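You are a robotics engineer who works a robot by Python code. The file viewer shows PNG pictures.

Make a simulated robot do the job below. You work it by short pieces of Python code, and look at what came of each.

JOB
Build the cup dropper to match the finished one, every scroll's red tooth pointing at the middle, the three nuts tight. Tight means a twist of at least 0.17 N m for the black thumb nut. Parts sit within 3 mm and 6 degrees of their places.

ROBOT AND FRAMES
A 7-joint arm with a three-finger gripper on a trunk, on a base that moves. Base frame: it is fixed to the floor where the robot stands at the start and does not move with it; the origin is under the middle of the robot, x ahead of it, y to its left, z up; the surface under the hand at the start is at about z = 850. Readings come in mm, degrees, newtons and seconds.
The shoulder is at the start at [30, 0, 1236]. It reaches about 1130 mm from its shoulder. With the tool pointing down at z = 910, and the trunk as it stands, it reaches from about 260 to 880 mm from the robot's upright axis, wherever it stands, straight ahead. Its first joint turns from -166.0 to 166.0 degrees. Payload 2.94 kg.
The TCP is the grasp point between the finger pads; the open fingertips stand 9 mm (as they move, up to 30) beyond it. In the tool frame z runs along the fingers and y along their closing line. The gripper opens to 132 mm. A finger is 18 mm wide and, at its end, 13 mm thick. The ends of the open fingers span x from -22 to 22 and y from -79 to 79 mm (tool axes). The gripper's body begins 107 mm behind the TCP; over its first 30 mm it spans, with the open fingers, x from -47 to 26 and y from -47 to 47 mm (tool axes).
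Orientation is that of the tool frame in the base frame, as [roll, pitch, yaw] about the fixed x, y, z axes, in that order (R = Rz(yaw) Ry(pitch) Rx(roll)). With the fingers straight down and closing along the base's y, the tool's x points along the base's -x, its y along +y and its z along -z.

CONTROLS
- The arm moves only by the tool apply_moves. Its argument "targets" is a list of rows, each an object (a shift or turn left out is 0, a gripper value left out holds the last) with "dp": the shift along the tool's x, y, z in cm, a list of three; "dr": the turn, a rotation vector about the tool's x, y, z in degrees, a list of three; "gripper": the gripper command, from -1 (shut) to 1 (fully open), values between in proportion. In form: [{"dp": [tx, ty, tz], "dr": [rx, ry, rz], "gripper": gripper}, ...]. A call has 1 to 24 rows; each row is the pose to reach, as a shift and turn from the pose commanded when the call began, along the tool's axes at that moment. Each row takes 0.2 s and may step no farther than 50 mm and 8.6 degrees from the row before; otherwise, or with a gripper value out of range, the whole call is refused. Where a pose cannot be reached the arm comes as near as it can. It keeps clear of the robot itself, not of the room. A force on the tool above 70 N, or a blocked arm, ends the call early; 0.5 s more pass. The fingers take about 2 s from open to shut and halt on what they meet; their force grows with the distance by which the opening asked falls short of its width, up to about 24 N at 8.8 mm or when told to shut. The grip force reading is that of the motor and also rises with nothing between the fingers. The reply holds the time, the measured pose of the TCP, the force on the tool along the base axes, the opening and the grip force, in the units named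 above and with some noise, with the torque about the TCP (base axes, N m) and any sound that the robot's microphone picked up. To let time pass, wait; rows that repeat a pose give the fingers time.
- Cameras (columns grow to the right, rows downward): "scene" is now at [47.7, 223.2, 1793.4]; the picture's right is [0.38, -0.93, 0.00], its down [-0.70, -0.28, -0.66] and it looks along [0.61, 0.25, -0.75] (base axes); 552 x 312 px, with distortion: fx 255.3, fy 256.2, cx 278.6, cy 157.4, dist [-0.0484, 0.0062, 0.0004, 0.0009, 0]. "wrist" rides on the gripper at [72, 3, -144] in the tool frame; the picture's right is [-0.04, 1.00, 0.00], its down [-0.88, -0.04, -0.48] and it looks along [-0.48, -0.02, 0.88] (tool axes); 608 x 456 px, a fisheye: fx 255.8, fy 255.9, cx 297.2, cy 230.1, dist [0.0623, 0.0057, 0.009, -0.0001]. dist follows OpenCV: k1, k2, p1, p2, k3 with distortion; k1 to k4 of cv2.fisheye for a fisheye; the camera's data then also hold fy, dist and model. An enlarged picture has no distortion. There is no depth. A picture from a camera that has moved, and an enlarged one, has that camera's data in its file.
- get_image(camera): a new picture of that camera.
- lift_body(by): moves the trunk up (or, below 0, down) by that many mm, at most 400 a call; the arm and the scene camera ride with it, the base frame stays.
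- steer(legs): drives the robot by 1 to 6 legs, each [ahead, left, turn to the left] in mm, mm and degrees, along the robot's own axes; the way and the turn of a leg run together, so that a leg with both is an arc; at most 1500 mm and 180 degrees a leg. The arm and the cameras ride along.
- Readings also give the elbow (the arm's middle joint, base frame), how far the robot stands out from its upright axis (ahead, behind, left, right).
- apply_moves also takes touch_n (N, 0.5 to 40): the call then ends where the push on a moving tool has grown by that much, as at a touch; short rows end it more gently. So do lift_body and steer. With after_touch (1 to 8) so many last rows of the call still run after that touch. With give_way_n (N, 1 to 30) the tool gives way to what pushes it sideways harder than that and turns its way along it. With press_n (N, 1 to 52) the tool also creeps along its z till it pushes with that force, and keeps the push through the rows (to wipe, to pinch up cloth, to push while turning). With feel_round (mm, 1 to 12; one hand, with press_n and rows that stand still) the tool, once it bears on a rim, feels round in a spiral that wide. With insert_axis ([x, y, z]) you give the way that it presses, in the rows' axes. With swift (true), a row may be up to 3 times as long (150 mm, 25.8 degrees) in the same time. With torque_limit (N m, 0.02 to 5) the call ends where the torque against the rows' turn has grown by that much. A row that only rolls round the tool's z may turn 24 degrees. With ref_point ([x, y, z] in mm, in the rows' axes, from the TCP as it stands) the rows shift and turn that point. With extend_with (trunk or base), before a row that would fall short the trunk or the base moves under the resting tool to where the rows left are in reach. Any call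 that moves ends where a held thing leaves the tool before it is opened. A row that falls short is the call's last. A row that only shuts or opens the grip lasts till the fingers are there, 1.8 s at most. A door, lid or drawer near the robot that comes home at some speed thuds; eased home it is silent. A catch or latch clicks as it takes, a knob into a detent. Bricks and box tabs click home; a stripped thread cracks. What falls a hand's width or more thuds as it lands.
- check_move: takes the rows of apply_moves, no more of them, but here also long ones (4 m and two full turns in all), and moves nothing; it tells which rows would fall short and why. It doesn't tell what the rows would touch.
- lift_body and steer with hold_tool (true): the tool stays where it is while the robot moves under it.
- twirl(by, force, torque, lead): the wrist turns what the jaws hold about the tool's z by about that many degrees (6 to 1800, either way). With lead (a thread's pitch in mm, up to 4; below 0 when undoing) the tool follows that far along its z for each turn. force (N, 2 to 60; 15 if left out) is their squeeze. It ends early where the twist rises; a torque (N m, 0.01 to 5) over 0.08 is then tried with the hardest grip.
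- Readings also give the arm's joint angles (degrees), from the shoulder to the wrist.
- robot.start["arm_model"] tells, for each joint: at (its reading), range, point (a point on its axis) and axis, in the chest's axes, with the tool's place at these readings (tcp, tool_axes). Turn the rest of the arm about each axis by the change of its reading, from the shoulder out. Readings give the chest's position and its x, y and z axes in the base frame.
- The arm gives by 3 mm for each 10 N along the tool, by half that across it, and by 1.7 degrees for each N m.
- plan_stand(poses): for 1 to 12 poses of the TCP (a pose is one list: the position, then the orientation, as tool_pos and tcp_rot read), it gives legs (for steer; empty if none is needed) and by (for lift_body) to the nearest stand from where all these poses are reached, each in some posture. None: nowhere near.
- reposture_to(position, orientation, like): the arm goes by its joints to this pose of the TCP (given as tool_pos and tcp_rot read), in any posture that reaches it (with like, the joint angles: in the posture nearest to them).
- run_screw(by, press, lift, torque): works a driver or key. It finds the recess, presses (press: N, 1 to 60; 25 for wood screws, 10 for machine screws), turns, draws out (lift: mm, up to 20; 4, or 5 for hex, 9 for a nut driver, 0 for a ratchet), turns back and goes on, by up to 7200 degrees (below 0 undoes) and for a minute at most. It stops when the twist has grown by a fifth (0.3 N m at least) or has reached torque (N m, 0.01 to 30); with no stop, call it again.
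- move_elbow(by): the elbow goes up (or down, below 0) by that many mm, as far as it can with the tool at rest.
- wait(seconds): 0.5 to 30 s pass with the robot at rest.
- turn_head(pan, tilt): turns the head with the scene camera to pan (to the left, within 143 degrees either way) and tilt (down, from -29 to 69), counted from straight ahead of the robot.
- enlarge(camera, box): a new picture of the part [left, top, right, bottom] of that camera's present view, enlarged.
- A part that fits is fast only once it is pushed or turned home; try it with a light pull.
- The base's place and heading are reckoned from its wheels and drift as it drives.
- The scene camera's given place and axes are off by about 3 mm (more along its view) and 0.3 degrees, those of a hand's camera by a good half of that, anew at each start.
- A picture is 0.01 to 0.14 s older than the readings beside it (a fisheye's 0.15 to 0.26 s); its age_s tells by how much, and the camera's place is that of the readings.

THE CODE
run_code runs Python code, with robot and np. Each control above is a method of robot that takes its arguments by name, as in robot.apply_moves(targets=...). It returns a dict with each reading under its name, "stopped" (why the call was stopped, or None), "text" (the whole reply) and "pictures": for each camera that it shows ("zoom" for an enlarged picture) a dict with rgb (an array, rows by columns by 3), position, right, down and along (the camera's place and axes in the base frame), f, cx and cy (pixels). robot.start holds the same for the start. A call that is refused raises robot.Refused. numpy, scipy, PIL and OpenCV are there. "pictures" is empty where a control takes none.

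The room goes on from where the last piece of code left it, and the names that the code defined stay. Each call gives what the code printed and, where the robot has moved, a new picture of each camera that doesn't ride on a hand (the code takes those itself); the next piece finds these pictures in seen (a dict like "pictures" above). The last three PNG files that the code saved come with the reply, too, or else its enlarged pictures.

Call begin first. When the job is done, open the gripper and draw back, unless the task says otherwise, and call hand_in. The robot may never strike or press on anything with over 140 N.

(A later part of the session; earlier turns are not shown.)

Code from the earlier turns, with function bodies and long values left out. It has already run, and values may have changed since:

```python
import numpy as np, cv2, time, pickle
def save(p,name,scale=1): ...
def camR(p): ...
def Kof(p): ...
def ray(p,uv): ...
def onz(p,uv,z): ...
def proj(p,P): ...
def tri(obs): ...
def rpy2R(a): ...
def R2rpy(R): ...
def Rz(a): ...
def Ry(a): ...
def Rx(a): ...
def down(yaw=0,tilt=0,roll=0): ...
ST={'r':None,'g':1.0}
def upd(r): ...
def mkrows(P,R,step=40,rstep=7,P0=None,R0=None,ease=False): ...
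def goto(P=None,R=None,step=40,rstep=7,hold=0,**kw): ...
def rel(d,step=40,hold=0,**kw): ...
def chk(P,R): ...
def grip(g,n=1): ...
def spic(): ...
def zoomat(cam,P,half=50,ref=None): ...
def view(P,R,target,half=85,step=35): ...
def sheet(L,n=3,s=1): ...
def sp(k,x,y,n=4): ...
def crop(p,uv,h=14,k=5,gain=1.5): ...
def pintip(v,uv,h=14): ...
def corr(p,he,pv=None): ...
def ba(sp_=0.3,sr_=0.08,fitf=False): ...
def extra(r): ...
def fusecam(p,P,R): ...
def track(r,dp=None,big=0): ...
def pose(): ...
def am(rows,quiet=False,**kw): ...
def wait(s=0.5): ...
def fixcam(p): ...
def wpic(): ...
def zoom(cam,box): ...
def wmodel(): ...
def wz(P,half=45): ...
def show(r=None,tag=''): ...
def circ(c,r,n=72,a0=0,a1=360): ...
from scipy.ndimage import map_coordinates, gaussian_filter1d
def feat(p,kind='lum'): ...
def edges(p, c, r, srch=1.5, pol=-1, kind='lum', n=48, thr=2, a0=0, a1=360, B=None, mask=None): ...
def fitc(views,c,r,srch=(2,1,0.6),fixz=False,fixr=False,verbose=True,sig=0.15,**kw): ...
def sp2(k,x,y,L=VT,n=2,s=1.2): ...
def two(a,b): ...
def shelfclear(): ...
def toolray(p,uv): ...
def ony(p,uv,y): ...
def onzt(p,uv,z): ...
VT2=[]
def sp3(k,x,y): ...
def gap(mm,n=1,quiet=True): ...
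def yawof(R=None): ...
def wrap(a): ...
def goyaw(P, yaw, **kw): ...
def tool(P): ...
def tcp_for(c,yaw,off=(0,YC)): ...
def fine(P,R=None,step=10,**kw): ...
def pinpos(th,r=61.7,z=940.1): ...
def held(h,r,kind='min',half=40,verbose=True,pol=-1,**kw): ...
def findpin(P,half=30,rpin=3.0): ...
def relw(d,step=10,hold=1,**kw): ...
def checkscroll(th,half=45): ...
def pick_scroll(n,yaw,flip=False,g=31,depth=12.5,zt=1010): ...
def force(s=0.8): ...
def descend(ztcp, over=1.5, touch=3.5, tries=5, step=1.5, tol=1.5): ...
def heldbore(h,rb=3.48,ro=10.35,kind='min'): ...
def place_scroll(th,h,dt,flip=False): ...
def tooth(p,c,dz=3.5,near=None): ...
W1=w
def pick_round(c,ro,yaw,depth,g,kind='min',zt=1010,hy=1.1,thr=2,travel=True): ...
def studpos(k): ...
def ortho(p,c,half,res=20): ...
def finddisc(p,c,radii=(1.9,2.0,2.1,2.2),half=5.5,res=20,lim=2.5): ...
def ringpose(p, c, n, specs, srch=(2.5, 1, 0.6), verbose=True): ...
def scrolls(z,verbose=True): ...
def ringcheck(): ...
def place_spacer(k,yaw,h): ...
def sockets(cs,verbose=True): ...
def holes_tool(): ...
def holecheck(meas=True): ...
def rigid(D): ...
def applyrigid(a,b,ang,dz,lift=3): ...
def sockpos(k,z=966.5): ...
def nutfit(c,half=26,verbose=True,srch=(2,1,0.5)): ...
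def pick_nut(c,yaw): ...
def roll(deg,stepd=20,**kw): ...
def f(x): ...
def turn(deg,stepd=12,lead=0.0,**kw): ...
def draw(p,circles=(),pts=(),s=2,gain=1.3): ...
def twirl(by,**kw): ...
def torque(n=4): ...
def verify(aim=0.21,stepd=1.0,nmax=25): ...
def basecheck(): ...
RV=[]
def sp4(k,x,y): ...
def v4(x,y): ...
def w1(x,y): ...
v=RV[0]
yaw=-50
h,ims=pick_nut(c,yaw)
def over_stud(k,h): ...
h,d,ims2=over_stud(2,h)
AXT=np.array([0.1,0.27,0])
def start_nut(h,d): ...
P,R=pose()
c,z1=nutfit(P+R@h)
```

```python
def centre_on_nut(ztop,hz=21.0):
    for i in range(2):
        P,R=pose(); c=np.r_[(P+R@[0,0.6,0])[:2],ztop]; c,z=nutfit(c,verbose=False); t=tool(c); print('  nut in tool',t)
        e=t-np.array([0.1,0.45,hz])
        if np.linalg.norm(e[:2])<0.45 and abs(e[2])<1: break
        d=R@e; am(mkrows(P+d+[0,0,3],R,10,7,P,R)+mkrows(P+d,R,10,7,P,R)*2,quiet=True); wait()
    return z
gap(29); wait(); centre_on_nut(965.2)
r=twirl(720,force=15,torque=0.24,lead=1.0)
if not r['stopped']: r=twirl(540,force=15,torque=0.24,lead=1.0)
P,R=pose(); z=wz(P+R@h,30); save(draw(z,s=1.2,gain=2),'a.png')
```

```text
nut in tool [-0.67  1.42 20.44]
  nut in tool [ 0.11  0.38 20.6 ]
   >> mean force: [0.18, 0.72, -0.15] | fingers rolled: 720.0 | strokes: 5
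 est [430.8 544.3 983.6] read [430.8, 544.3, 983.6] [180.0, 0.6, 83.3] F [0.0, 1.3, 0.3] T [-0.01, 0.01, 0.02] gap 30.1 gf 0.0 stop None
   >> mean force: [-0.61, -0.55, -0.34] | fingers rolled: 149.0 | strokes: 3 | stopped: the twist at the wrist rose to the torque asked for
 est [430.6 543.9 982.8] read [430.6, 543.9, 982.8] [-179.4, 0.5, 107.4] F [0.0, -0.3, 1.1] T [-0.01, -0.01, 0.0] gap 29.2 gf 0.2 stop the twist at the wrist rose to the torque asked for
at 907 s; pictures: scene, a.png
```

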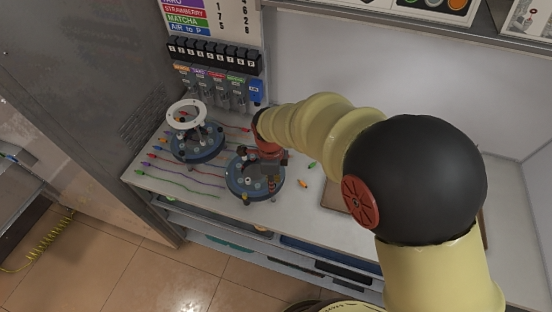

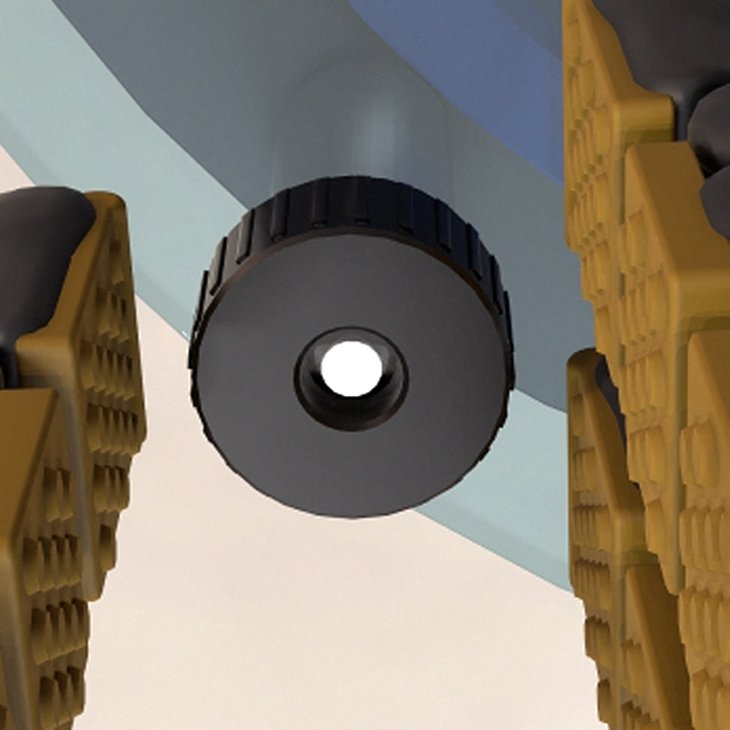

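```python
def verify(aim=0.235,stepd=1.2,nmax=12):
    T0=torque(4); gap(0); wait(); log=[]
    P,R=pose(); za=wz(P+R@h,30)
    for i in range(nmax):
        r=am([{'dr':[0,0,stepd]}],quiet=False); t=r['ft_torque'][2]-T0; log.append(round(t,2))
        if len(log)>1 and np.mean(log[-2:])>aim: break
    print('zero %.3f'%T0,'twist per step',log); zb=wz(P+R@h,30)
    return [draw(za,s=1,gain=2),draw(zb,s=1,gain=2)]
ims=verify(); save(sheet(ims,2,0.8),'a.png')
gap(30); relw([0,0,55],step=15)
gap(28); goyaw([560,400,1035],-22); goto([700,100,1000],down(-22))
yaw=-22; c=np.array([777.7,-74.5,866.2]); ty=down(yaw)[:,1]
goto(tcp_for(c,yaw)+ty*90+[0,0,60],down(yaw),step=25); print(shelfclear())
r=fine(tcp_for(c,yaw)+[0,0,48],down(yaw),step=6,touch_n=3.5); wait(); show(r)
save(wpic(),'b.png',2)
```

```text
zero 0.020 twist per step [0.07, 0.25, 0.25]
66
 est [778.45 -75.6  916.94] read [778.5, -75.6, 917.1] [179.9, 0.2, 157.9] F [0.2, -0.4, -0.6] T [0.01, -0.02, -0.01] gap 28.4 gf 0.0 stop None
at 929 s; pictures: scene, a.png, b.png
```

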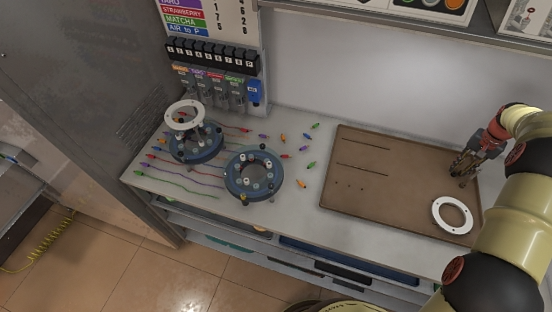

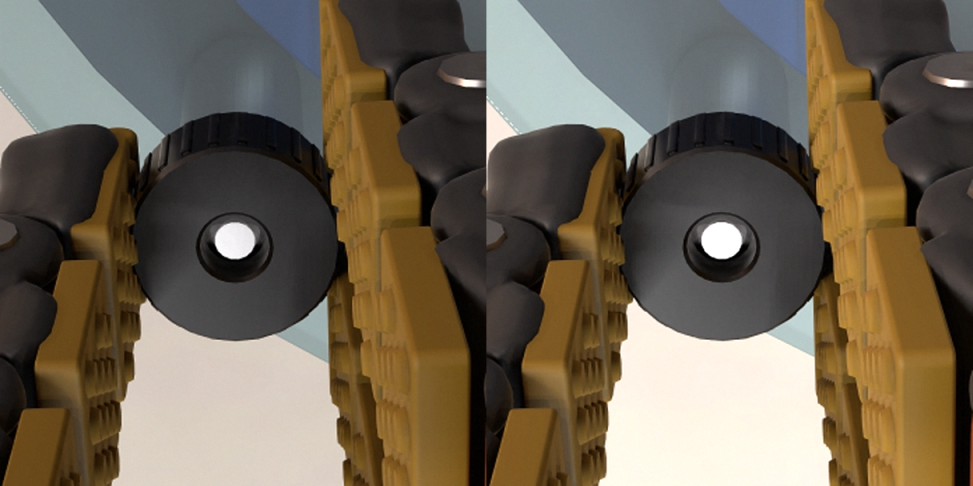

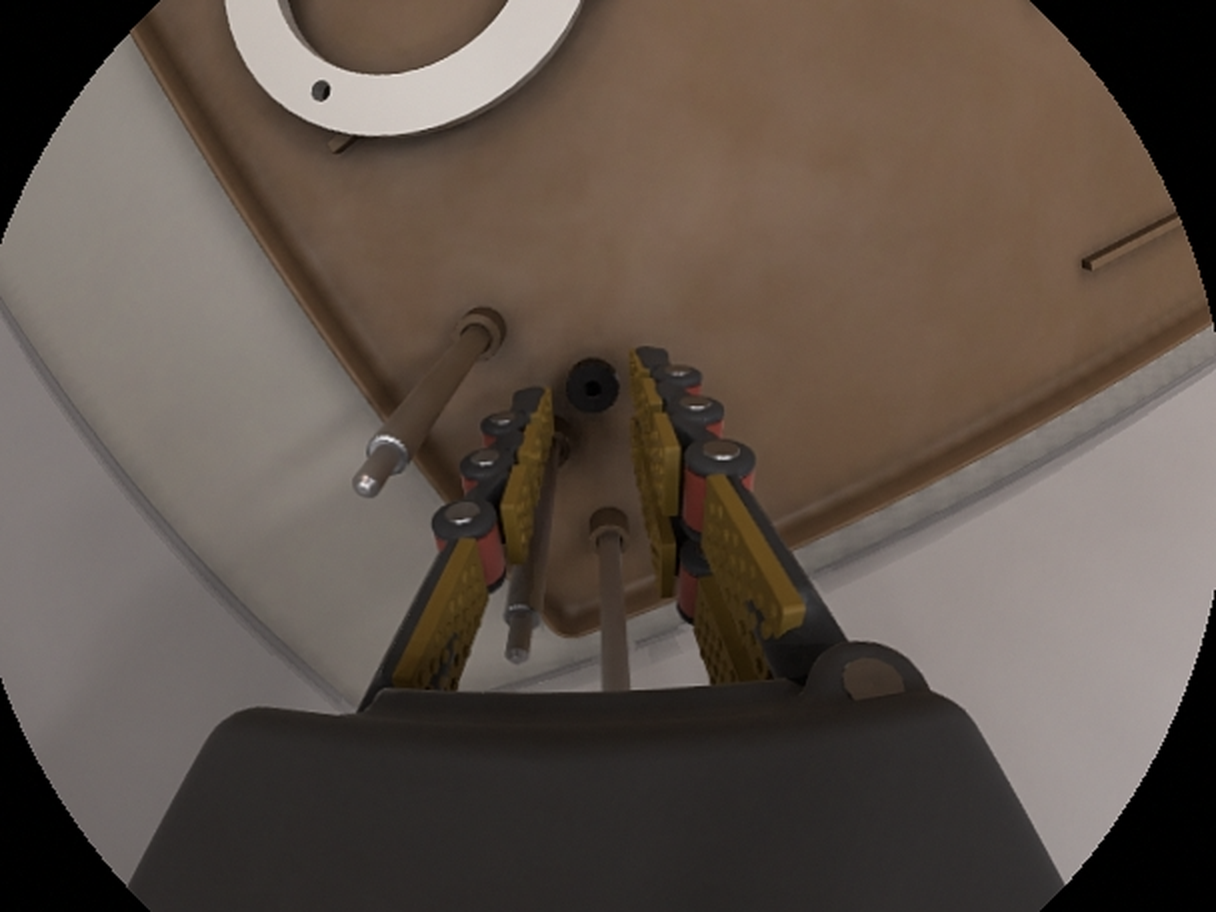

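```python
z=wz(c,26); co,ro=fitc(z,c,10.45,kind='log',pol=1,fixz=True,a0=yaw-100,a1=yaw+100,fixr=True); cb,z=nutfit(co); print(co,cb)
assert np.linalg.norm(co-cb)<1.0 and np.linalg.norm(co-c)<2.5
h,ims=pick_nut(co,yaw)
r=relw(ty*90,step=8,touch_n=4); show(r); goto([700,100,990],step=25); goto([640,150,1000],step=30)
h,d,ims2=over_stud(1,h)
save(sheet(ims+ims2,4,0.62),'a.png')
```

```text
circle [778.09 -74.72 866.2 ] r 10.45 n 48 inl 44 med 0.05
  circle [777.99 -74.35 866.2 ] r 3.73 n 48 inl 23 med 0.26
[778.09 -74.72 866.2 ] [777.99 -74.35 866.2 ]
  circle [777.97 -74.37 866.2 ] r 3.73 n 48 inl 24 med 0.26
 est [778.45 -75.42 886.63] read [779.0, -76.2, 886.7] [179.8, 0.0, 158.4] F [-0.3, -0.2, -0.6] T [-0.02, 0.03, -0.02] gap 19.6 gf 23.8 stop None
  circle [778.05 -73.68 906.37] r 3.73 n 48 inl 35 med 0.06
held [ 1.21  1.18 20.39]
 est [813.     8.49 926.37] read [813.7, 8.9, 925.9] [179.8, 0.0, 158.4] F [0.2, 0.6, 0.3] T [-0.02, -0.02, 0.01] gap 19.6 gf 23.3 stop None
[-55.8, 22.2, 24.5, 75.6, -0.1, 57.4, -127.0]
  circle [413.64 709.86 998.32] r 3.73 n 48 inl 48 med 0.05
[ 1.08  1.17 20.38]
stud [423.19 709.61 962.  ] [0.9 0.  0. ] 2.0 0.6475374
at 952 s; pictures: scene, a.png
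```

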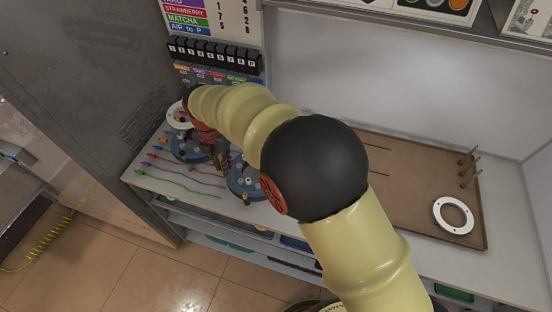

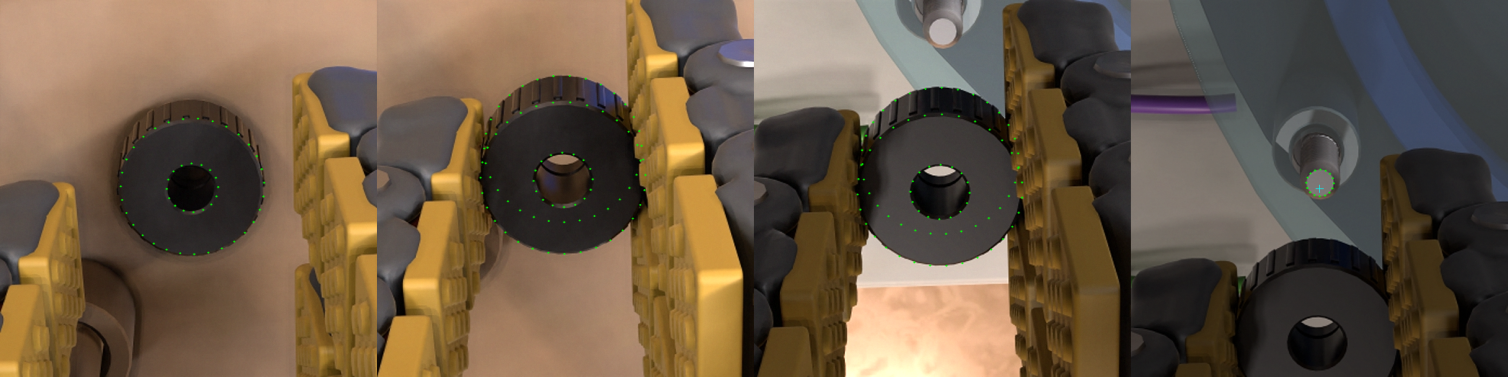

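```python
F=start_nut(h,d)
gap(29); wait(); centre_on_nut(965.2)
r=twirl(720,force=15,torque=0.24,lead=1.0)
if not r['stopped']: r=twirl(540,force=15,torque=0.24,lead=1.0)
P,R=pose(); z=wz(P+R@h,30); save(draw(z,s=1.2,gain=2),'a.png')
```

```text
nut bottom 952.0 [-1.5 -0.8  0.9]
  turn [423.8, 710.0, 984.6] -38.1 [-2.8 -1.   2.8] None
  turn [423.9, 709.4, 984.0] 51.7 [-2.7 -0.5  2.4] None
  turn [422.4, 708.2, 985.1] 142.0 [0.  1.1 2.2] None
  pull [0.6 3.3 0.7]
   [1.1 2.5 0.5]
  nut in tool [ 1.63  1.88 19.08]
  nut in tool [ 0.5   0.09 21.21]
   >> mean force: [0.54, 0.65, -0.21] | fingers rolled: 720.0 | strokes: 5
 est [422.  708.3 985.5] read [422.0, 708.3, 985.5] [-179.3, 0.4, 93.7] F [0.0, 0.0, -0.2] T [0.01, -0.01, 0.02] gap 30.2 gf 0.2 stop None
   >> mean force: [-0.57, 0.22, -0.04] | fingers rolled: 90.0 | strokes: 3 | stopped: it turns too hard, or the strokes slip, at about 0.21 N m
 est [423.  709.1 983.7] read [423.0, 709.1, 983.7] [-179.3, -0.5, 175.2] F [0.9, -1.2, -0.1] T [0.0, -0.03, -0.01] gap 29.2 gf 0.0 stop it turns too hard, or the strokes slip, at about 0.21 N m
at 1046 s; pictures: scene, a.png
```

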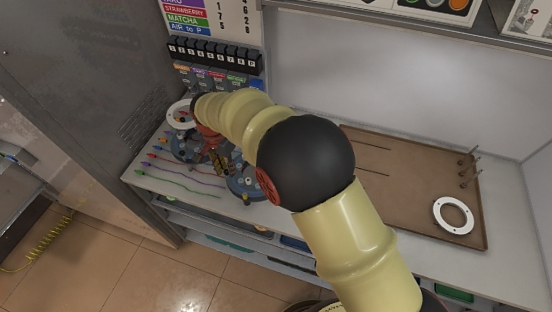

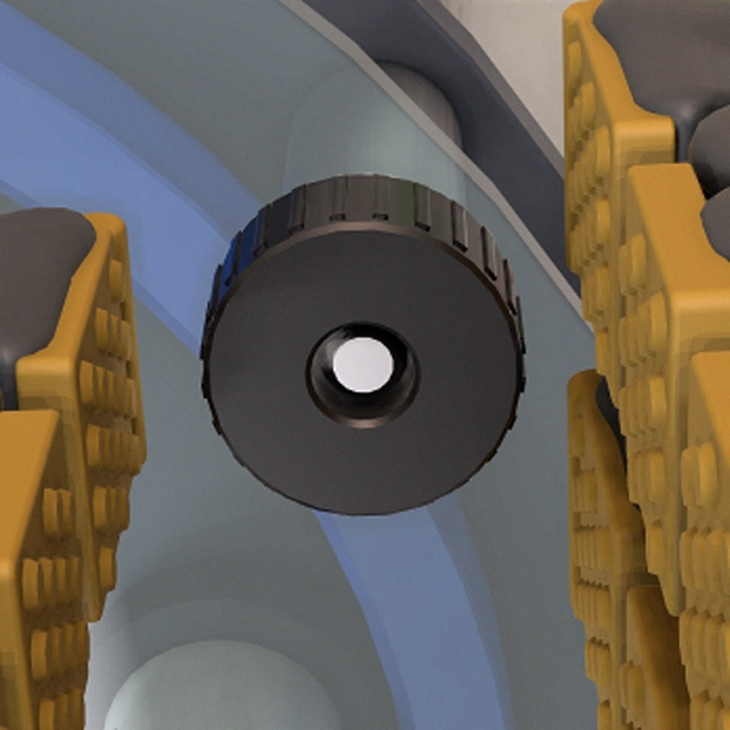

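```python
P,R=pose(); fine(P+[0,0,3],down(yawof())); wait(); centre_on_nut(962.8,hz=20.3); show()
ims=verify(nmax=20); save(sheet(ims,2,1),'a.png')
```

```text
nut in tool [ 0.41  0.94 24.33]
  nut in tool [-0.51  0.49 20.4 ]
 est [422.75 709.87 982.61] read [422.2, 710.3, 982.2] [179.8, 0.1, 175.2] F [0.0, 0.1, -0.3] T [-0.01, -0.01, -0.04] gap 29.2 gf 0.0 stop None
zero -0.003 twist per step [0.17, 0.17, 0.16, 0.18, 0.16, 0.18, 0.21, 0.17, 0.19, 0.19, 0.16, 0.2, 0.2, 0.18, 0.2, 0.21, 0.15, 0.16, 0.18, 0.08]
at 1063 s; pictures: scene, a.png
```

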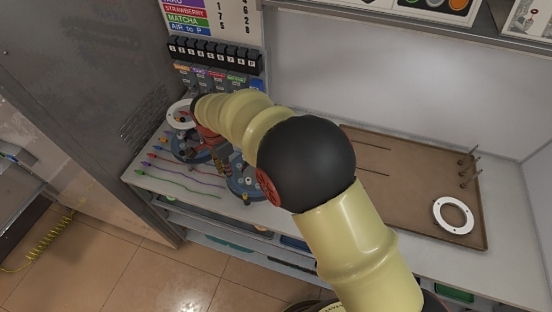

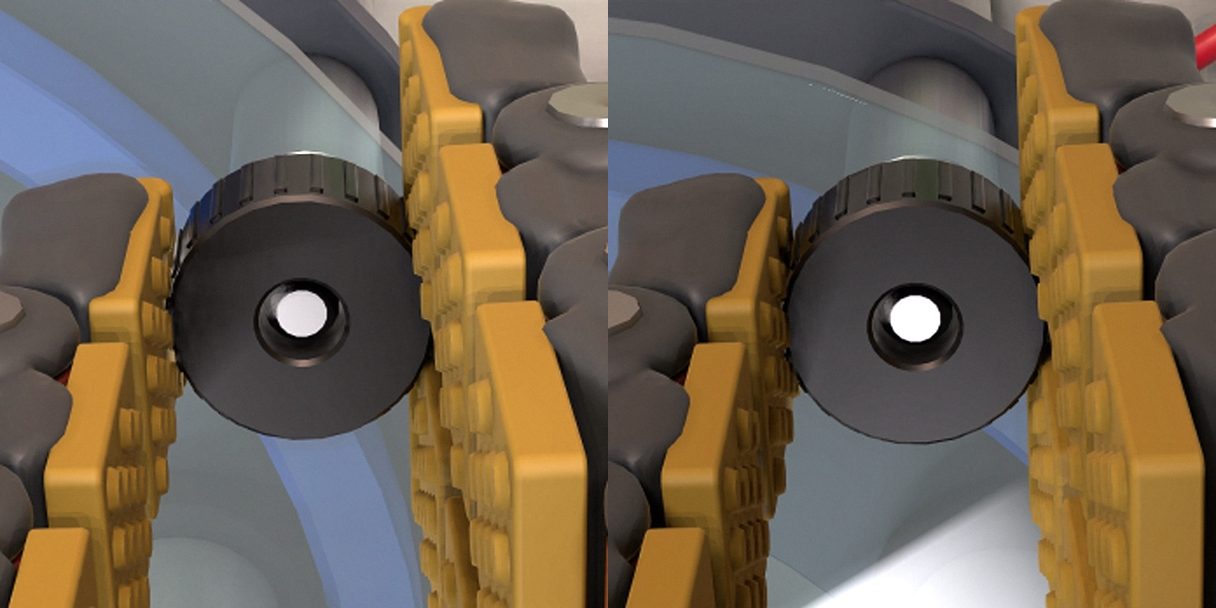

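```python
def ribs(ztop=962.8,ret=False):
    P,R=pose(); c=np.r_[(P+R@[0,0.6,0])[:2],ztop]; c,z=nutfit(c,half=22,verbose=False)
    y=yawof(z['R'])+180; a=y+np.linspace(-42,42,337); prof=[]
    rows=[]
    for dz in np.linspace(2.5,7.5,11):
        Q=c+np.c_[10.5*np.cos(np.radians(a)),10.5*np.sin(np.radians(a)),-dz+0*a]; u=proj(z,Q); rows.append(map_coordinates(z['rgb'].astype(float).mean(2),[u[:,1],u[:,0]],order=1))
    p=np.log(np.mean(rows,0)+3); p=p-gaussian_filter1d(p,25); e=np.abs(np.gradient(gaussian_filter1d(p,1.5))); e=(e-e.mean())*np.hanning(len(e))
    S={n:(e*np.exp(-1j*n*np.radians(a))).sum() for n in range(18,28)}
    return S,z,c
S,z,c=ribs(); print({n:round(abs(v),2) for n,v in S.items()})
gap(29); wait(); roll(-40); wait(); centre_on_nut(962.8,hz=20.0); 
S,z,c=ribs(); print({n:round(abs(v),2) for n,v in S.items()})
N=max(S,key=lambda n:abs(S[n])); print(N)
gap(0); wait(); show()
def phase(): 
    S,z,c=ribs(); return -np.degrees(np.angle(S[N]))/N
print('yaw %.1f rib %.2f'%(yawof(),phase()))
for i in range(6):
    r=am([{'dr':[0,0,1.5]},{'dr':[0,0,3]}],quiet=False); print('yaw %.1f rib %.2f'%(yawof(),phase()),r['ft_torque'],r['wrist_force'],r['finger_gap'])
    if r['ft_torque'][2]>0.27: break
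```

```text
{18: np.float64(0.48), 19: np.float64(0.46), 20: np.float64(0.43), 21: np.float64(0.46), 22: np.float64(0.58), 23: np.float64(0.74), 24: np.float64(0.86), 25: np.float64(0.89), 26: np.float64(0.82), 27: np.float64(0.66)}
  nut in tool [ 0.1   0.71 20.25]
{18: np.float64(0.4), 19: np.float64(0.47), 20: np.float64(0.6), 21: np.float64(0.78), 22: np.float64(0.96), 23: np.float64(1.1), 24: np.float64(1.17), 25: np.float64(1.14), 26: np.float64(1.04), 27: np.float64(0.87)}
24
 est [423.2  709.9  983.18] read [423.3, 710.6, 983.4] [-180.0, 0.2, -168.7] F [-0.7, 1.7, 0.1] T [0.01, -0.01, 0.0] gap 19.4 gf 23.9 stop None
yaw 11.3 rib 2.92
yaw 8.7 rib 1.78 [0.01, 0.03, 0.14] [-1.0, 1.6, -0.4] 19.3
yaw 5.9 rib 0.74 [0.06, -0.04, 0.18] [-1.7, 0.5, 0.4] 19.3
yaw 3.0 rib -1.80 [0.05, 0.12, 0.14] [-1.7, 0.1, 0.9] 19.3
yaw -0.2 rib -4.95 [-0.01, 0.03, 0.2] [-3.1, 0.1, 0.3] 19.3
yaw -3.0 rib 7.40 [-0.03, 0.04, 0.21] [-2.0, 0.7, 0.0] 19.3
yaw -6.2 rib 6.41 [-0.01, 0.08, 0.15] [-2.4, -0.3, -0.7] 19.3
at 1071 s; pictures: scene, 1092_zoom.png, 1094_zoom.png, 1096_zoom.png
```

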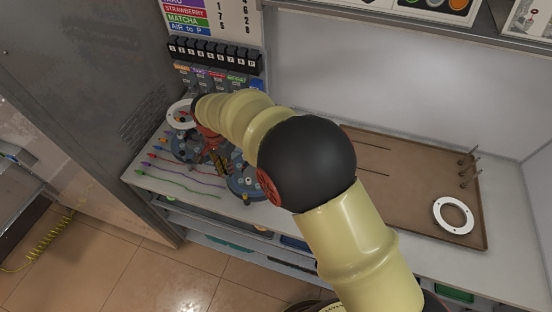

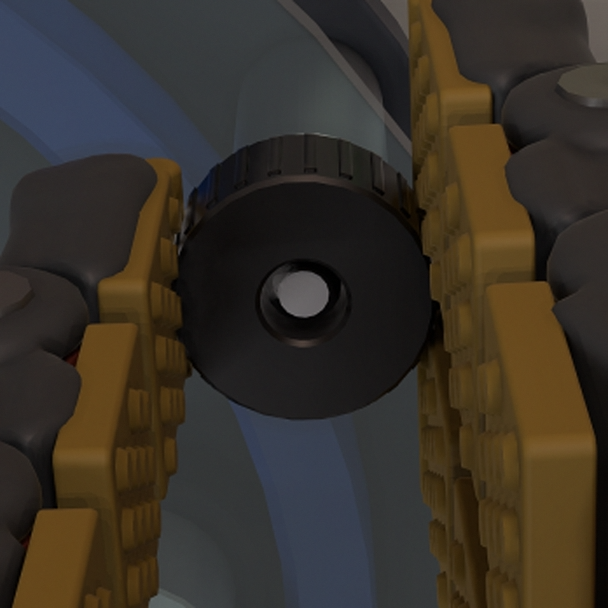

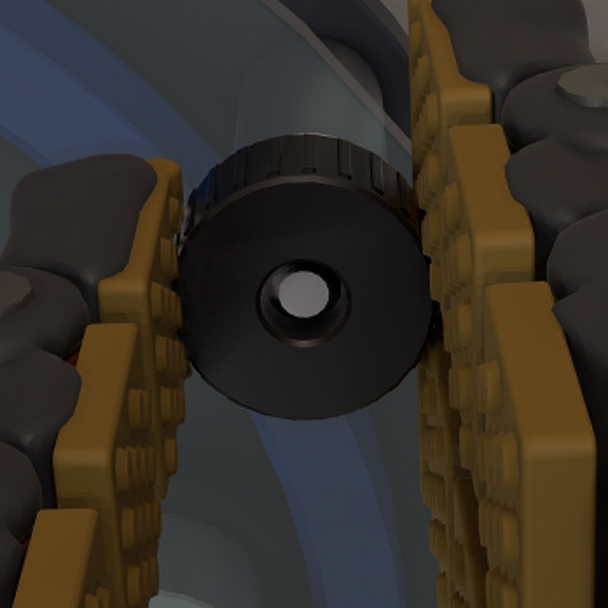

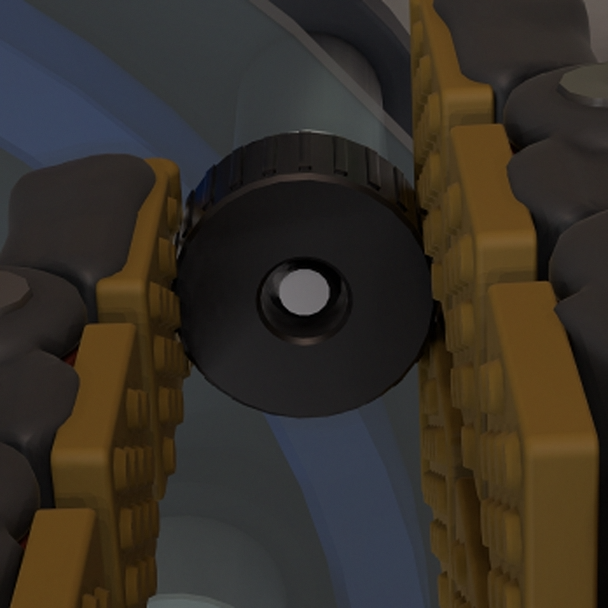

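```python
gap(29); wait(); roll(-30); wait(); centre_on_nut(962.8,hz=20.0); gap(0); wait(); show()
print('yaw %.1f rib %.2f'%(yawof(),phase()))
log=[]
for i in range(14):
    r=am([{'dr':[0,0,1.5]},{'dr':[0,0,3]}],quiet=False); log.append(r['ft_torque'][2]); print('yaw %.1f rib %.2f'%(yawof(),phase()),r['ft_torque'],r['wrist_force'],r['finger_gap'])
    if len(log)>1 and np.mean(log[-2:])>0.245: break
save(draw(ribs()[1],s=1,gain=2),'a.png')
```

```text
nut in tool [-0.15  1.45 20.78]
  nut in tool [ 0.66  0.1  19.71]
 est [422.34 709.56 982.48] read [422.6, 709.5, 981.7] [-179.9, -0.2, -156.8] F [1.0, -0.7, -0.1] T [0.02, -0.05, -0.02] gap 19.4 gf 23.5 stop None
yaw 23.2 rib -7.37
yaw 20.9 rib 5.89 [-0.06, 0.05, 0.19] [1.6, -1.8, 0.2] 19.4
yaw 17.9 rib 5.60 [-0.12, -0.01, 0.11] [0.4, -2.9, 0.1] 19.4
yaw 14.9 rib 5.41 [-0.07, -0.01, 0.18] [-0.6, -2.9, 0.1] 19.4
yaw 12.0 rib 5.38 [-0.15, 0.02, 0.13] [-0.5, -2.5, -0.1] 19.4
yaw 8.8 rib 4.82 [-0.04, -0.01, 0.17] [-0.4, -3.1, 0.2] 19.4
yaw 5.9 rib 5.34 [-0.12, 0.02, 0.1] [-0.6, -2.8, -0.1] 19.5
yaw 2.8 rib 3.89 [-0.11, 0.02, 0.16] [-1.7, -2.4, 0.3] 19.3
yaw -0.4 rib 3.76 [-0.03, 0.11, 0.13] [-0.2, -1.3, 0.9] 19.3
yaw -3.4 rib 2.17 [-0.01, 0.11, 0.19] [-1.9, 1.0, -0.8] 19.3
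yaw -6.0 rib -0.16 [0.01, 0.01, 0.24] [-2.4, 1.3, 0.5] 19.3
yaw -9.4 rib -2.73 [0.07, 0.0, 0.23] [-3.1, 0.9, 0.2] 19.3
yaw -12.1 rib -5.11 [0.04, 0.02, 0.2] [-2.3, 0.4, 0.4] 19.3
yaw -15.0 rib 7.17 [0.0, 0.09, 0.18] [-1.9, 1.3, 0.4] 19.3
yaw -18.0 rib 4.46 [0.06, 0.1, 0.26] [-2.4, 0.0, -1.0] 19.3
at 1087 s; pictures: scene, a.png
```

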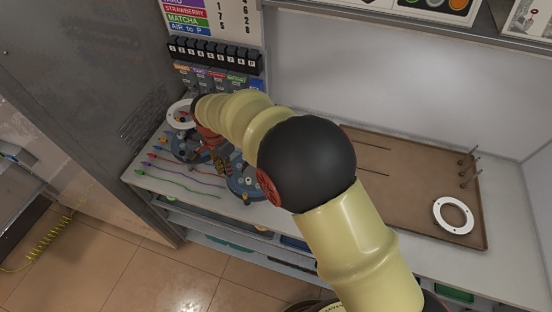

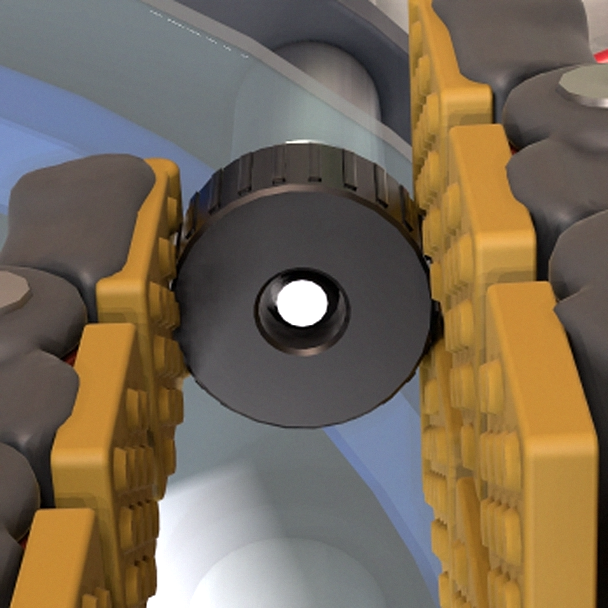

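```python
log=[]
for i in range(7):
    r=am([{'dr':[0,0,1.5]},{'dr':[0,0,3]}],quiet=False); log.append(r['ft_torque'][2]); print('yaw %.1f rib %.2f'%(yawof(),phase()),r['ft_torque'],r['wrist_force'],r['finger_gap'])
    if len(log)>1 and np.mean(log[-2:])>0.25: break
save(draw(ribs()[1],s=1,gain=2),'a.png')
```

```text
yaw -21.2 rib 1.13 [0.01, -0.02, 0.2] [-3.0, 0.4, -0.3] 19.3
yaw -24.2 rib -2.03 [0.0, 0.07, 0.29] [-2.5, 1.6, 0.7] 19.3
yaw -27.1 rib -4.02 [-0.05, 0.08, 0.26] [-1.2, -0.6, -0.1] 19.0
at 1089 s; pictures: scene, a.png
```

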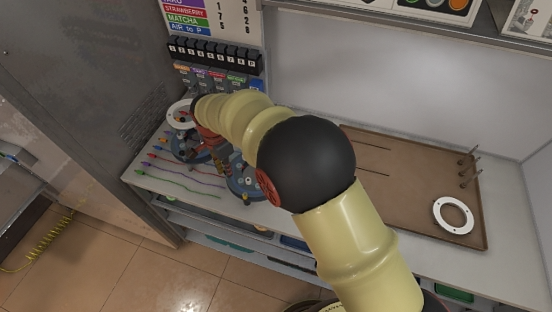

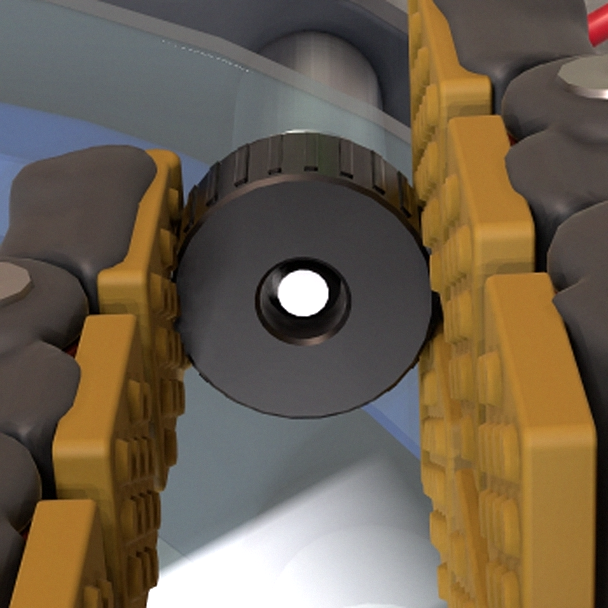

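```python
gap(30); relw([0,0,55],step=15)
def recheck(k,yaw,nmax=14):
    Pp=studpos(k); goyaw(tcp_for(Pp,yaw)+[0,0,70],yaw); fine(tcp_for(Pp,yaw)+[0,0,45],down(yaw)); wait()
    c,z=nutfit(np.r_[Pp[:2],962.8],verbose=False); assert np.linalg.norm(c[:2]-Pp[:2])<2.5
    r=fine(tcp_for(c,yaw,(0.1,0.45))+[0,0,20.3],down(yaw),step=5,touch_n=4); assert not r['stopped']
    wait(); centre_on_nut(962.8,hz=20.0); gap(0); wait(); print('nut',k,'yaw %.1f rib %.2f'%(yawof(),phase())); log=[]
    for i in range(nmax):
        r=am([{'dr':[0,0,1.25]},{'dr':[0,0,2.5]}],quiet=False); log.append(r['ft_torque'][2]); print('  yaw %.1f rib %.2f'%(yawof(),phase()),r['ft_torque'],r['wrist_force'])
        if len(log)>1 and np.mean(log[-2:])>0.24: break
    im=draw(ribs()[1],s=1,gain=2); gap(30); relw([0,0,55],step=15); return im
ims=[recheck(0,40),recheck(2,40)]
save(sheet(ims,2,0.8),'a.png')
```

```text
nut in tool [-0.2   2.49 21.05]
  nut in tool [ 0.46  0.06 19.94]
nut 0 yaw 39.5 rib -5.19
  yaw 37.6 rib 1.46 [-0.04, -0.06, 0.19] [3.7, -1.7, -0.4]
  yaw 35.2 rib -6.09 [-0.1, -0.09, 0.16] [2.5, -2.9, -0.7]
  yaw 32.7 rib 0.52 [-0.01, -0.04, 0.16] [3.0, -2.4, -0.1]
  yaw 29.9 rib 3.10 [-0.06, -0.01, 0.13] [1.0, -2.0, 0.2]
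  yaw 27.8 rib 2.93 [-0.09, 0.01, 0.16] [1.3, -1.5, 0.8]
  yaw 25.2 rib 6.78 [-0.12, -0.03, 0.14] [0.4, -2.7, 0.8]
  yaw 22.6 rib 6.79 [0.0, 0.05, 0.19] [-0.6, -0.8, 0.7]
  yaw 19.8 rib 6.91 [0.0, 0.03, 0.12] [-0.7, -0.7, 0.7]
  yaw 17.6 rib 6.89 [0.01, 0.03, 0.19] [-1.8, 0.8, 0.5]
  yaw 15.2 rib 5.84 [-0.03, 0.12, 0.25] [-2.9, 0.4, -0.7]
  yaw 12.7 rib 4.60 [0.02, 0.09, 0.27] [-2.9, 1.0, 0.5]
  nut in tool [ 0.61  1.53 20.83]
  nut in tool [ 0.39  1.02 19.99]
nut 2 yaw 39.6 rib -6.85
  yaw 37.6 rib 6.74 [-0.11, -0.04, 0.08] [2.4, -4.6, 1.2]
  yaw 35.4 rib 6.84 [-0.17, -0.1, 0.1] [3.1, -4.9, 1.9]
  yaw 32.6 rib 6.48 [-0.14, -0.08, 0.15] [3.8, -5.1, 1.3]
  yaw 30.0 rib 6.88 [-0.17, -0.1, 0.15] [3.9, -4.6, -0.8]
  yaw 27.9 rib 6.87 [0.01, -0.08, 0.13] [2.3, -2.9, -0.6]
  yaw 25.3 rib 5.77 [-0.13, -0.08, 0.17] [3.9, -3.9, -0.4]
  yaw 22.7 rib 5.35 [-0.08, -0.09, 0.15] [3.9, -3.8, 0.4]
  yaw 20.4 rib 5.23 [-0.11, -0.09, 0.16] [3.7, -3.7, 0.7]
  yaw 17.8 rib 4.28 [-0.03, 0.0, 0.06] [2.3, -3.1, 2.1]
  yaw 15.1 rib 4.87 [0.0, 0.01, 0.17] [2.9, -1.8, 1.5]
  yaw 12.8 rib 3.72 [-0.14, -0.06, 0.27] [3.0, -2.6, 0.0]
  yaw 10.3 rib 2.11 [0.05, 0.01, 0.25] [2.7, -1.6, 0.1]
at 1134 s; pictures: scene, a.png
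```

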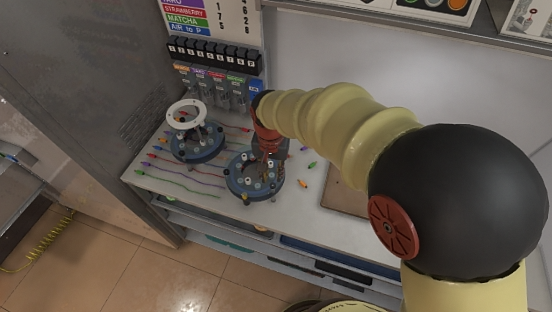

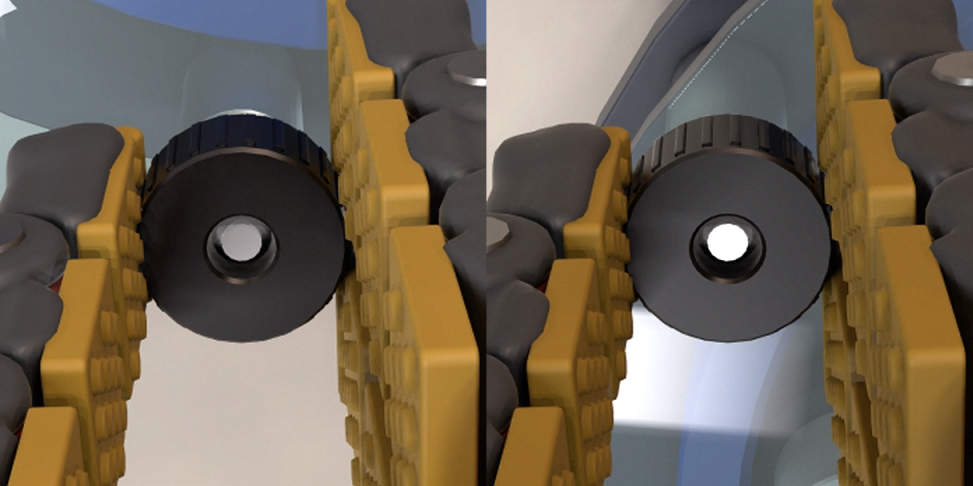

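```python
RODS=[np.array([739.0,-106.1]),np.array([793.4,-102.1]),np.array([847.8,-97.0])]
yaw=4; XO=6.3; ZG=945.5
gap(32); goyaw([560,350,1035],yaw); goto([660,-60,990],down(yaw))
def rodtcp(xy,z,yaw): return np.r_[xy,z]-down(yaw)@[XO,0.5,0]
T=rodtcp(RODS[0],ZG,yaw)
goto(T-Rz(yaw)[:,0]*55,down(yaw),step=20); r=fine(T,down(yaw),step=6,touch_n=3.5); wait(); show(r); print(shelfclear())
z=zoom('wrist',[220,140,380,300]); z2=wz(np.r_[RODS[0],966],25); z3=wz(np.r_[RODS[0],866],22)
save(sheet([draw(z,s=1,gain=1.6),draw(z2,[(np.r_[RODS[0],964.3],4.7),(np.r_[RODS[0],976],2.9)],s=1,gain=1.6),draw(z3,[(np.r_[RODS[0],866.5],9.5),(np.r_[RODS[0],866.5],4.7)],s=1,gain=1.6)],3,0.85),'a.png')
```

```text
est [ 744.19 -106.1   945.79] read [743.5, -105.9, 946.0] [179.8, 0.0, -176.1] F [-0.2, -0.3, -0.3] T [0.01, 0.04, -0.01] gap 31.6 gf 0.0 stop None
72
at 1145 s; pictures: scene, a.png
```

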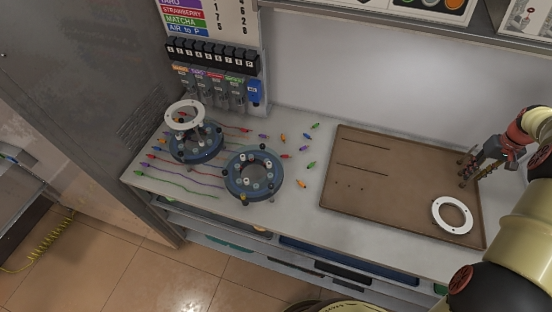

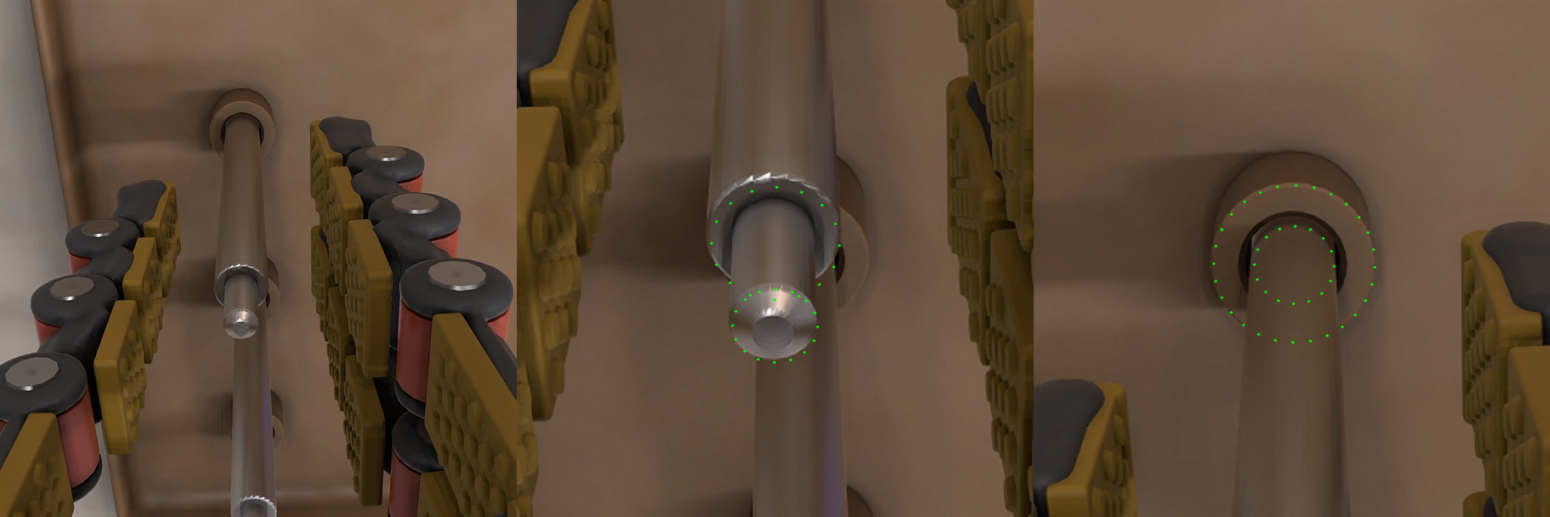

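```python
def rodtop(xy,ztip=977.0):
    z=wz(np.r_[xy,ztip],16); Q,r,sc=finddisc(z,np.r_[xy,ztip],radii=(1.1,1.2,1.3,1.4),half=4.5,lim=2.5); return Q,z,sc
Q,z,sc=rodtop(RODS[0]); print(Q,sc,tool(Q))
e=tool(Q)-[XO,0.5,0]; P,R=pose(); d=R@np.r_[e[:2],0]
am(mkrows(P+d+[0,0,3],R,10,7,P,R)+mkrows(P+d,R,10,7,P,R)*2,quiet=True); wait()
Q,z,sc=rodtop(RODS[0]); print(Q,sc,tool(Q))
gap(0); wait(); show(); Q,z,sc=rodtop(RODS[0]); ht=tool(Q); print(ht)
r=relw([0,0,26],step=3,touch_n=5); wait(); show(r)
P,R=pose(); Q,z1,sc=rodtop((P+R@ht)[:2],(P+R@ht)[2]); ht=tool(Q); print(ht)
B=Q-[0,0,124]; z2=wz(B,16); b,rb=fitc(z2,B,4.9,pol=0,kind='log',a0=yaw+90,a1=yaw+270,fixz=True,fixr=True,thr=1); print(tool(b))
save(sheet([draw(z1,[(Q,1.3),(Q-[0,0,1.6],2.9),(Q-[0,0,12.7],4.9)],s=1,gain=1.6),draw(z2,[(b,rb)],[B],s=1,gain=1.8)],2),'a.png')
```

```text
[ 739.   -106.25  977.  ] -0.08100954 [  4.88   0.38 -31.04]
[ 739.4  -107.05  977.  ] -0.07246399 [  6.43  -0.6  -30.68]
 est [ 745.71 -105.91  946.31] read [746.4, -105.8, 946.3] [-179.7, 0.1, -176.0] F [0.1, -0.5, -0.5] T [-0.01, -0.04, 0.04] gap 10.0 gf 24.1 stop None
[  5.98   0.52 -30.7 ]
 est [ 745.97 -105.9   972.51] read [746.6, -105.9, 973.0] [-179.7, 0.1, -176.0] F [-0.8, 0.1, -0.2] T [0.02, 0.0, 0.0] gap 10.0 gf 23.6 stop None
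[  5.97   0.52 -30.65]
  circle [ 739.05 -106.33  879.2 ] r 4.90 n 47 inl 44 med 0.03
[ 6.85  0.48 93.35]
at 1151 s; pictures: scene, a.png
```

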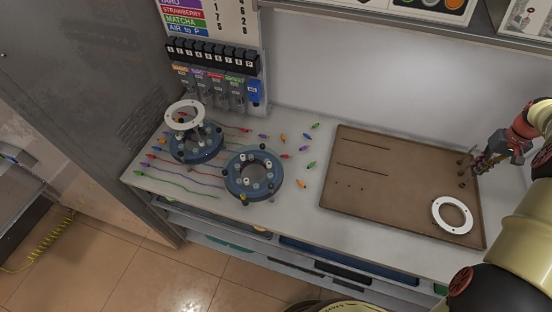

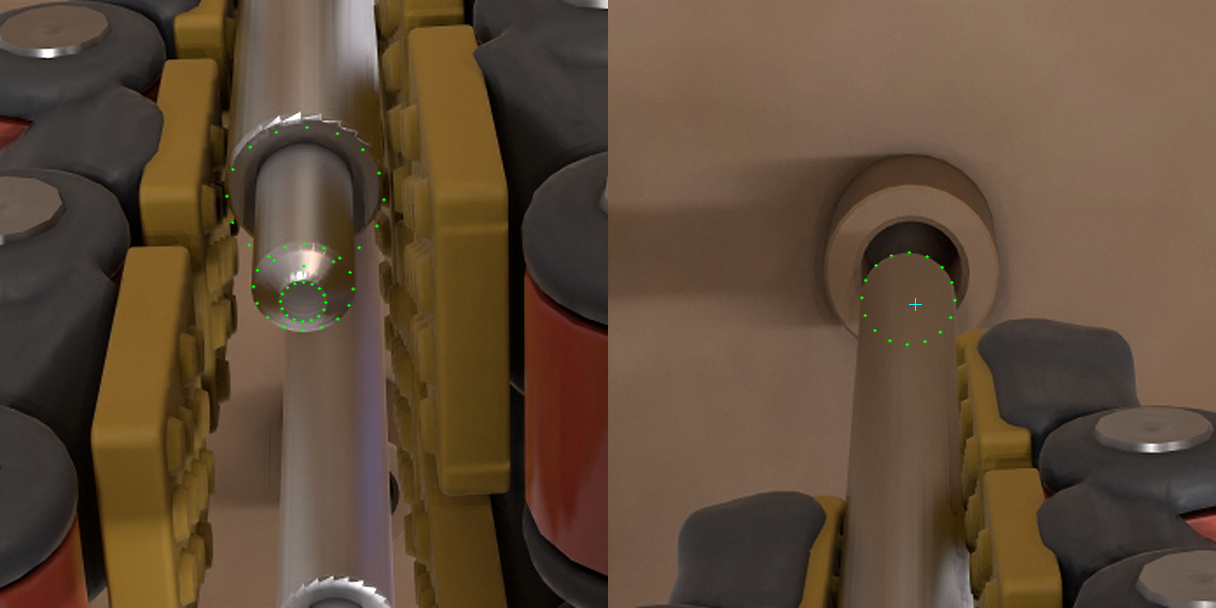

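```python
def rodfoot(hb):
    P,R=pose(); B=P+R@hb; z=wz(B,16); y=yawof()
    b,rb=fitc(z,B,4.9,srch=(1.2,0.7,0.4),pol=0,kind='log',a0=y+90,a1=y+270,fixz=True,fixr=True,thr=1); return b,z
def over_socket(k,yaw,hb):
    S=sockpos(k); P,R=pose()
    if P[0]>650: goto([P[0]-40,P[1],985],step=20); goto([630,50,1000],step=30)
    goto([560,300,1095],step=35)
    goyaw(tcp_for(S,yaw,hb[:2])+[0,0,hb[2]+40]+Rz(yaw)[:,0]*12,yaw)
    fine(tcp_for(S,yaw,hb[:2])+[0,0,hb[2]+12]+Rz(yaw)[:,0]*12,down(yaw)); wait()
    b,z1=rodfoot(hb); print('foot in tool',tool(b),'was',hb)
    z=wz(S,20); c,r=fitc(z,S,9.4,kind='min',srch=(2,1,0.5),fixz=True); ci,ri=fitc(z,np.r_[c[:2],965.2],5.25,kind='min',pol=1,fixz=True,srch=(1,0.5)); print('socket',c-S,ci-S)
    return b,c,ci,[draw(z1,[(b,4.9)],s=1,gain=1.6),draw(z,[(c,r),(ci,ri)],s=1,gain=1.4)]
hb=tool(b)
b,c,ci,ims=over_socket(0,63,hb); save(sheet(ims,2),'a.png')
```

```text
circle [507.57 689.8  978.73] r 4.90 n 48 inl 44 med 0.03
foot in tool [ 6.8   0.64 93.32] was [ 6.85  0.48 93.35]
  circle [500.81 680.48 966.5 ] r 9.47 n 48 inl 45 med 0.05
  circle [500.65 680.25 965.2 ] r 5.67 n 48 inl 35 med 0.10
socket [0.39 0.04 0.  ] [ 0.23 -0.18 -1.3 ]
at 1162 s; pictures: scene, a.png
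```

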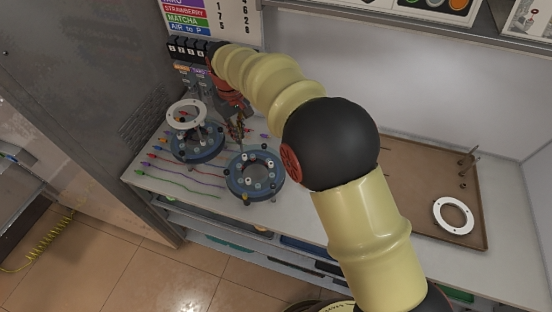

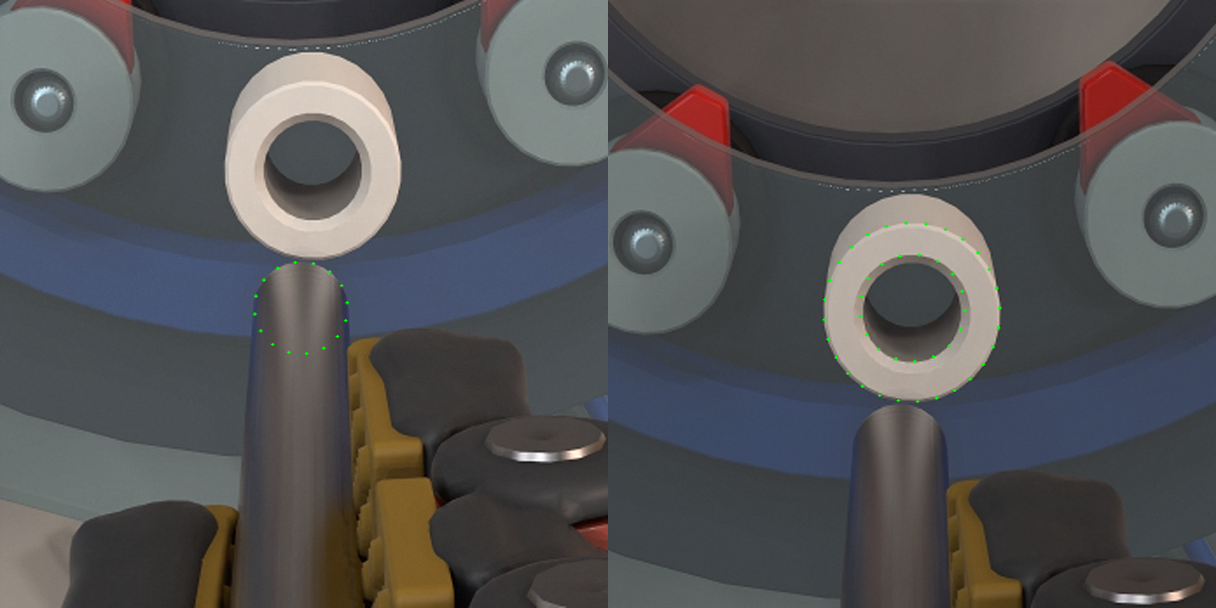

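```python
def insert_rod(b,c,hb):
    d=c-b; relw([d[0],d[1],d[2]+3],step=6); wait()
    ok=descend(948.7+hb[2],touch=3.5,step=1.2,tries=6,tol=1.4); P,R=pose(); print(ok,'foot z',(P+R@hb)[2])
    z=wz(P+R@hb+[0,0,17],22); ims=[draw(z,s=1,gain=1.4)]
    return ok,ims
ok,ims=insert_rod(b,c,hb)
def release_rod(k):
    gap(16); wait(); gap(32); wait(0.8)
    Q,z,sc=rodtop(sockpos(k)[:2],1073); print('top - socket',Q[:2]-sockpos(k)[:2],sc); im=draw(z,[(Q,1.3),(Q-[0,0,1.6],2.9)],s=1,gain=1.4)
    relw([0,0,85],step=12); return im
if ok: ims.append(release_rod(0))
save(sheet(ims,2),'a.png')
```

```text
z 1042.8 (aim 1042.0) F [1.5 1.9 0.3] T [0.05, -0.03, 0.0] touch
True foot z 949.3876642615269
top - socket [1.3  1.95] 0.063424826
at 1173 s; pictures: scene, a.png
```

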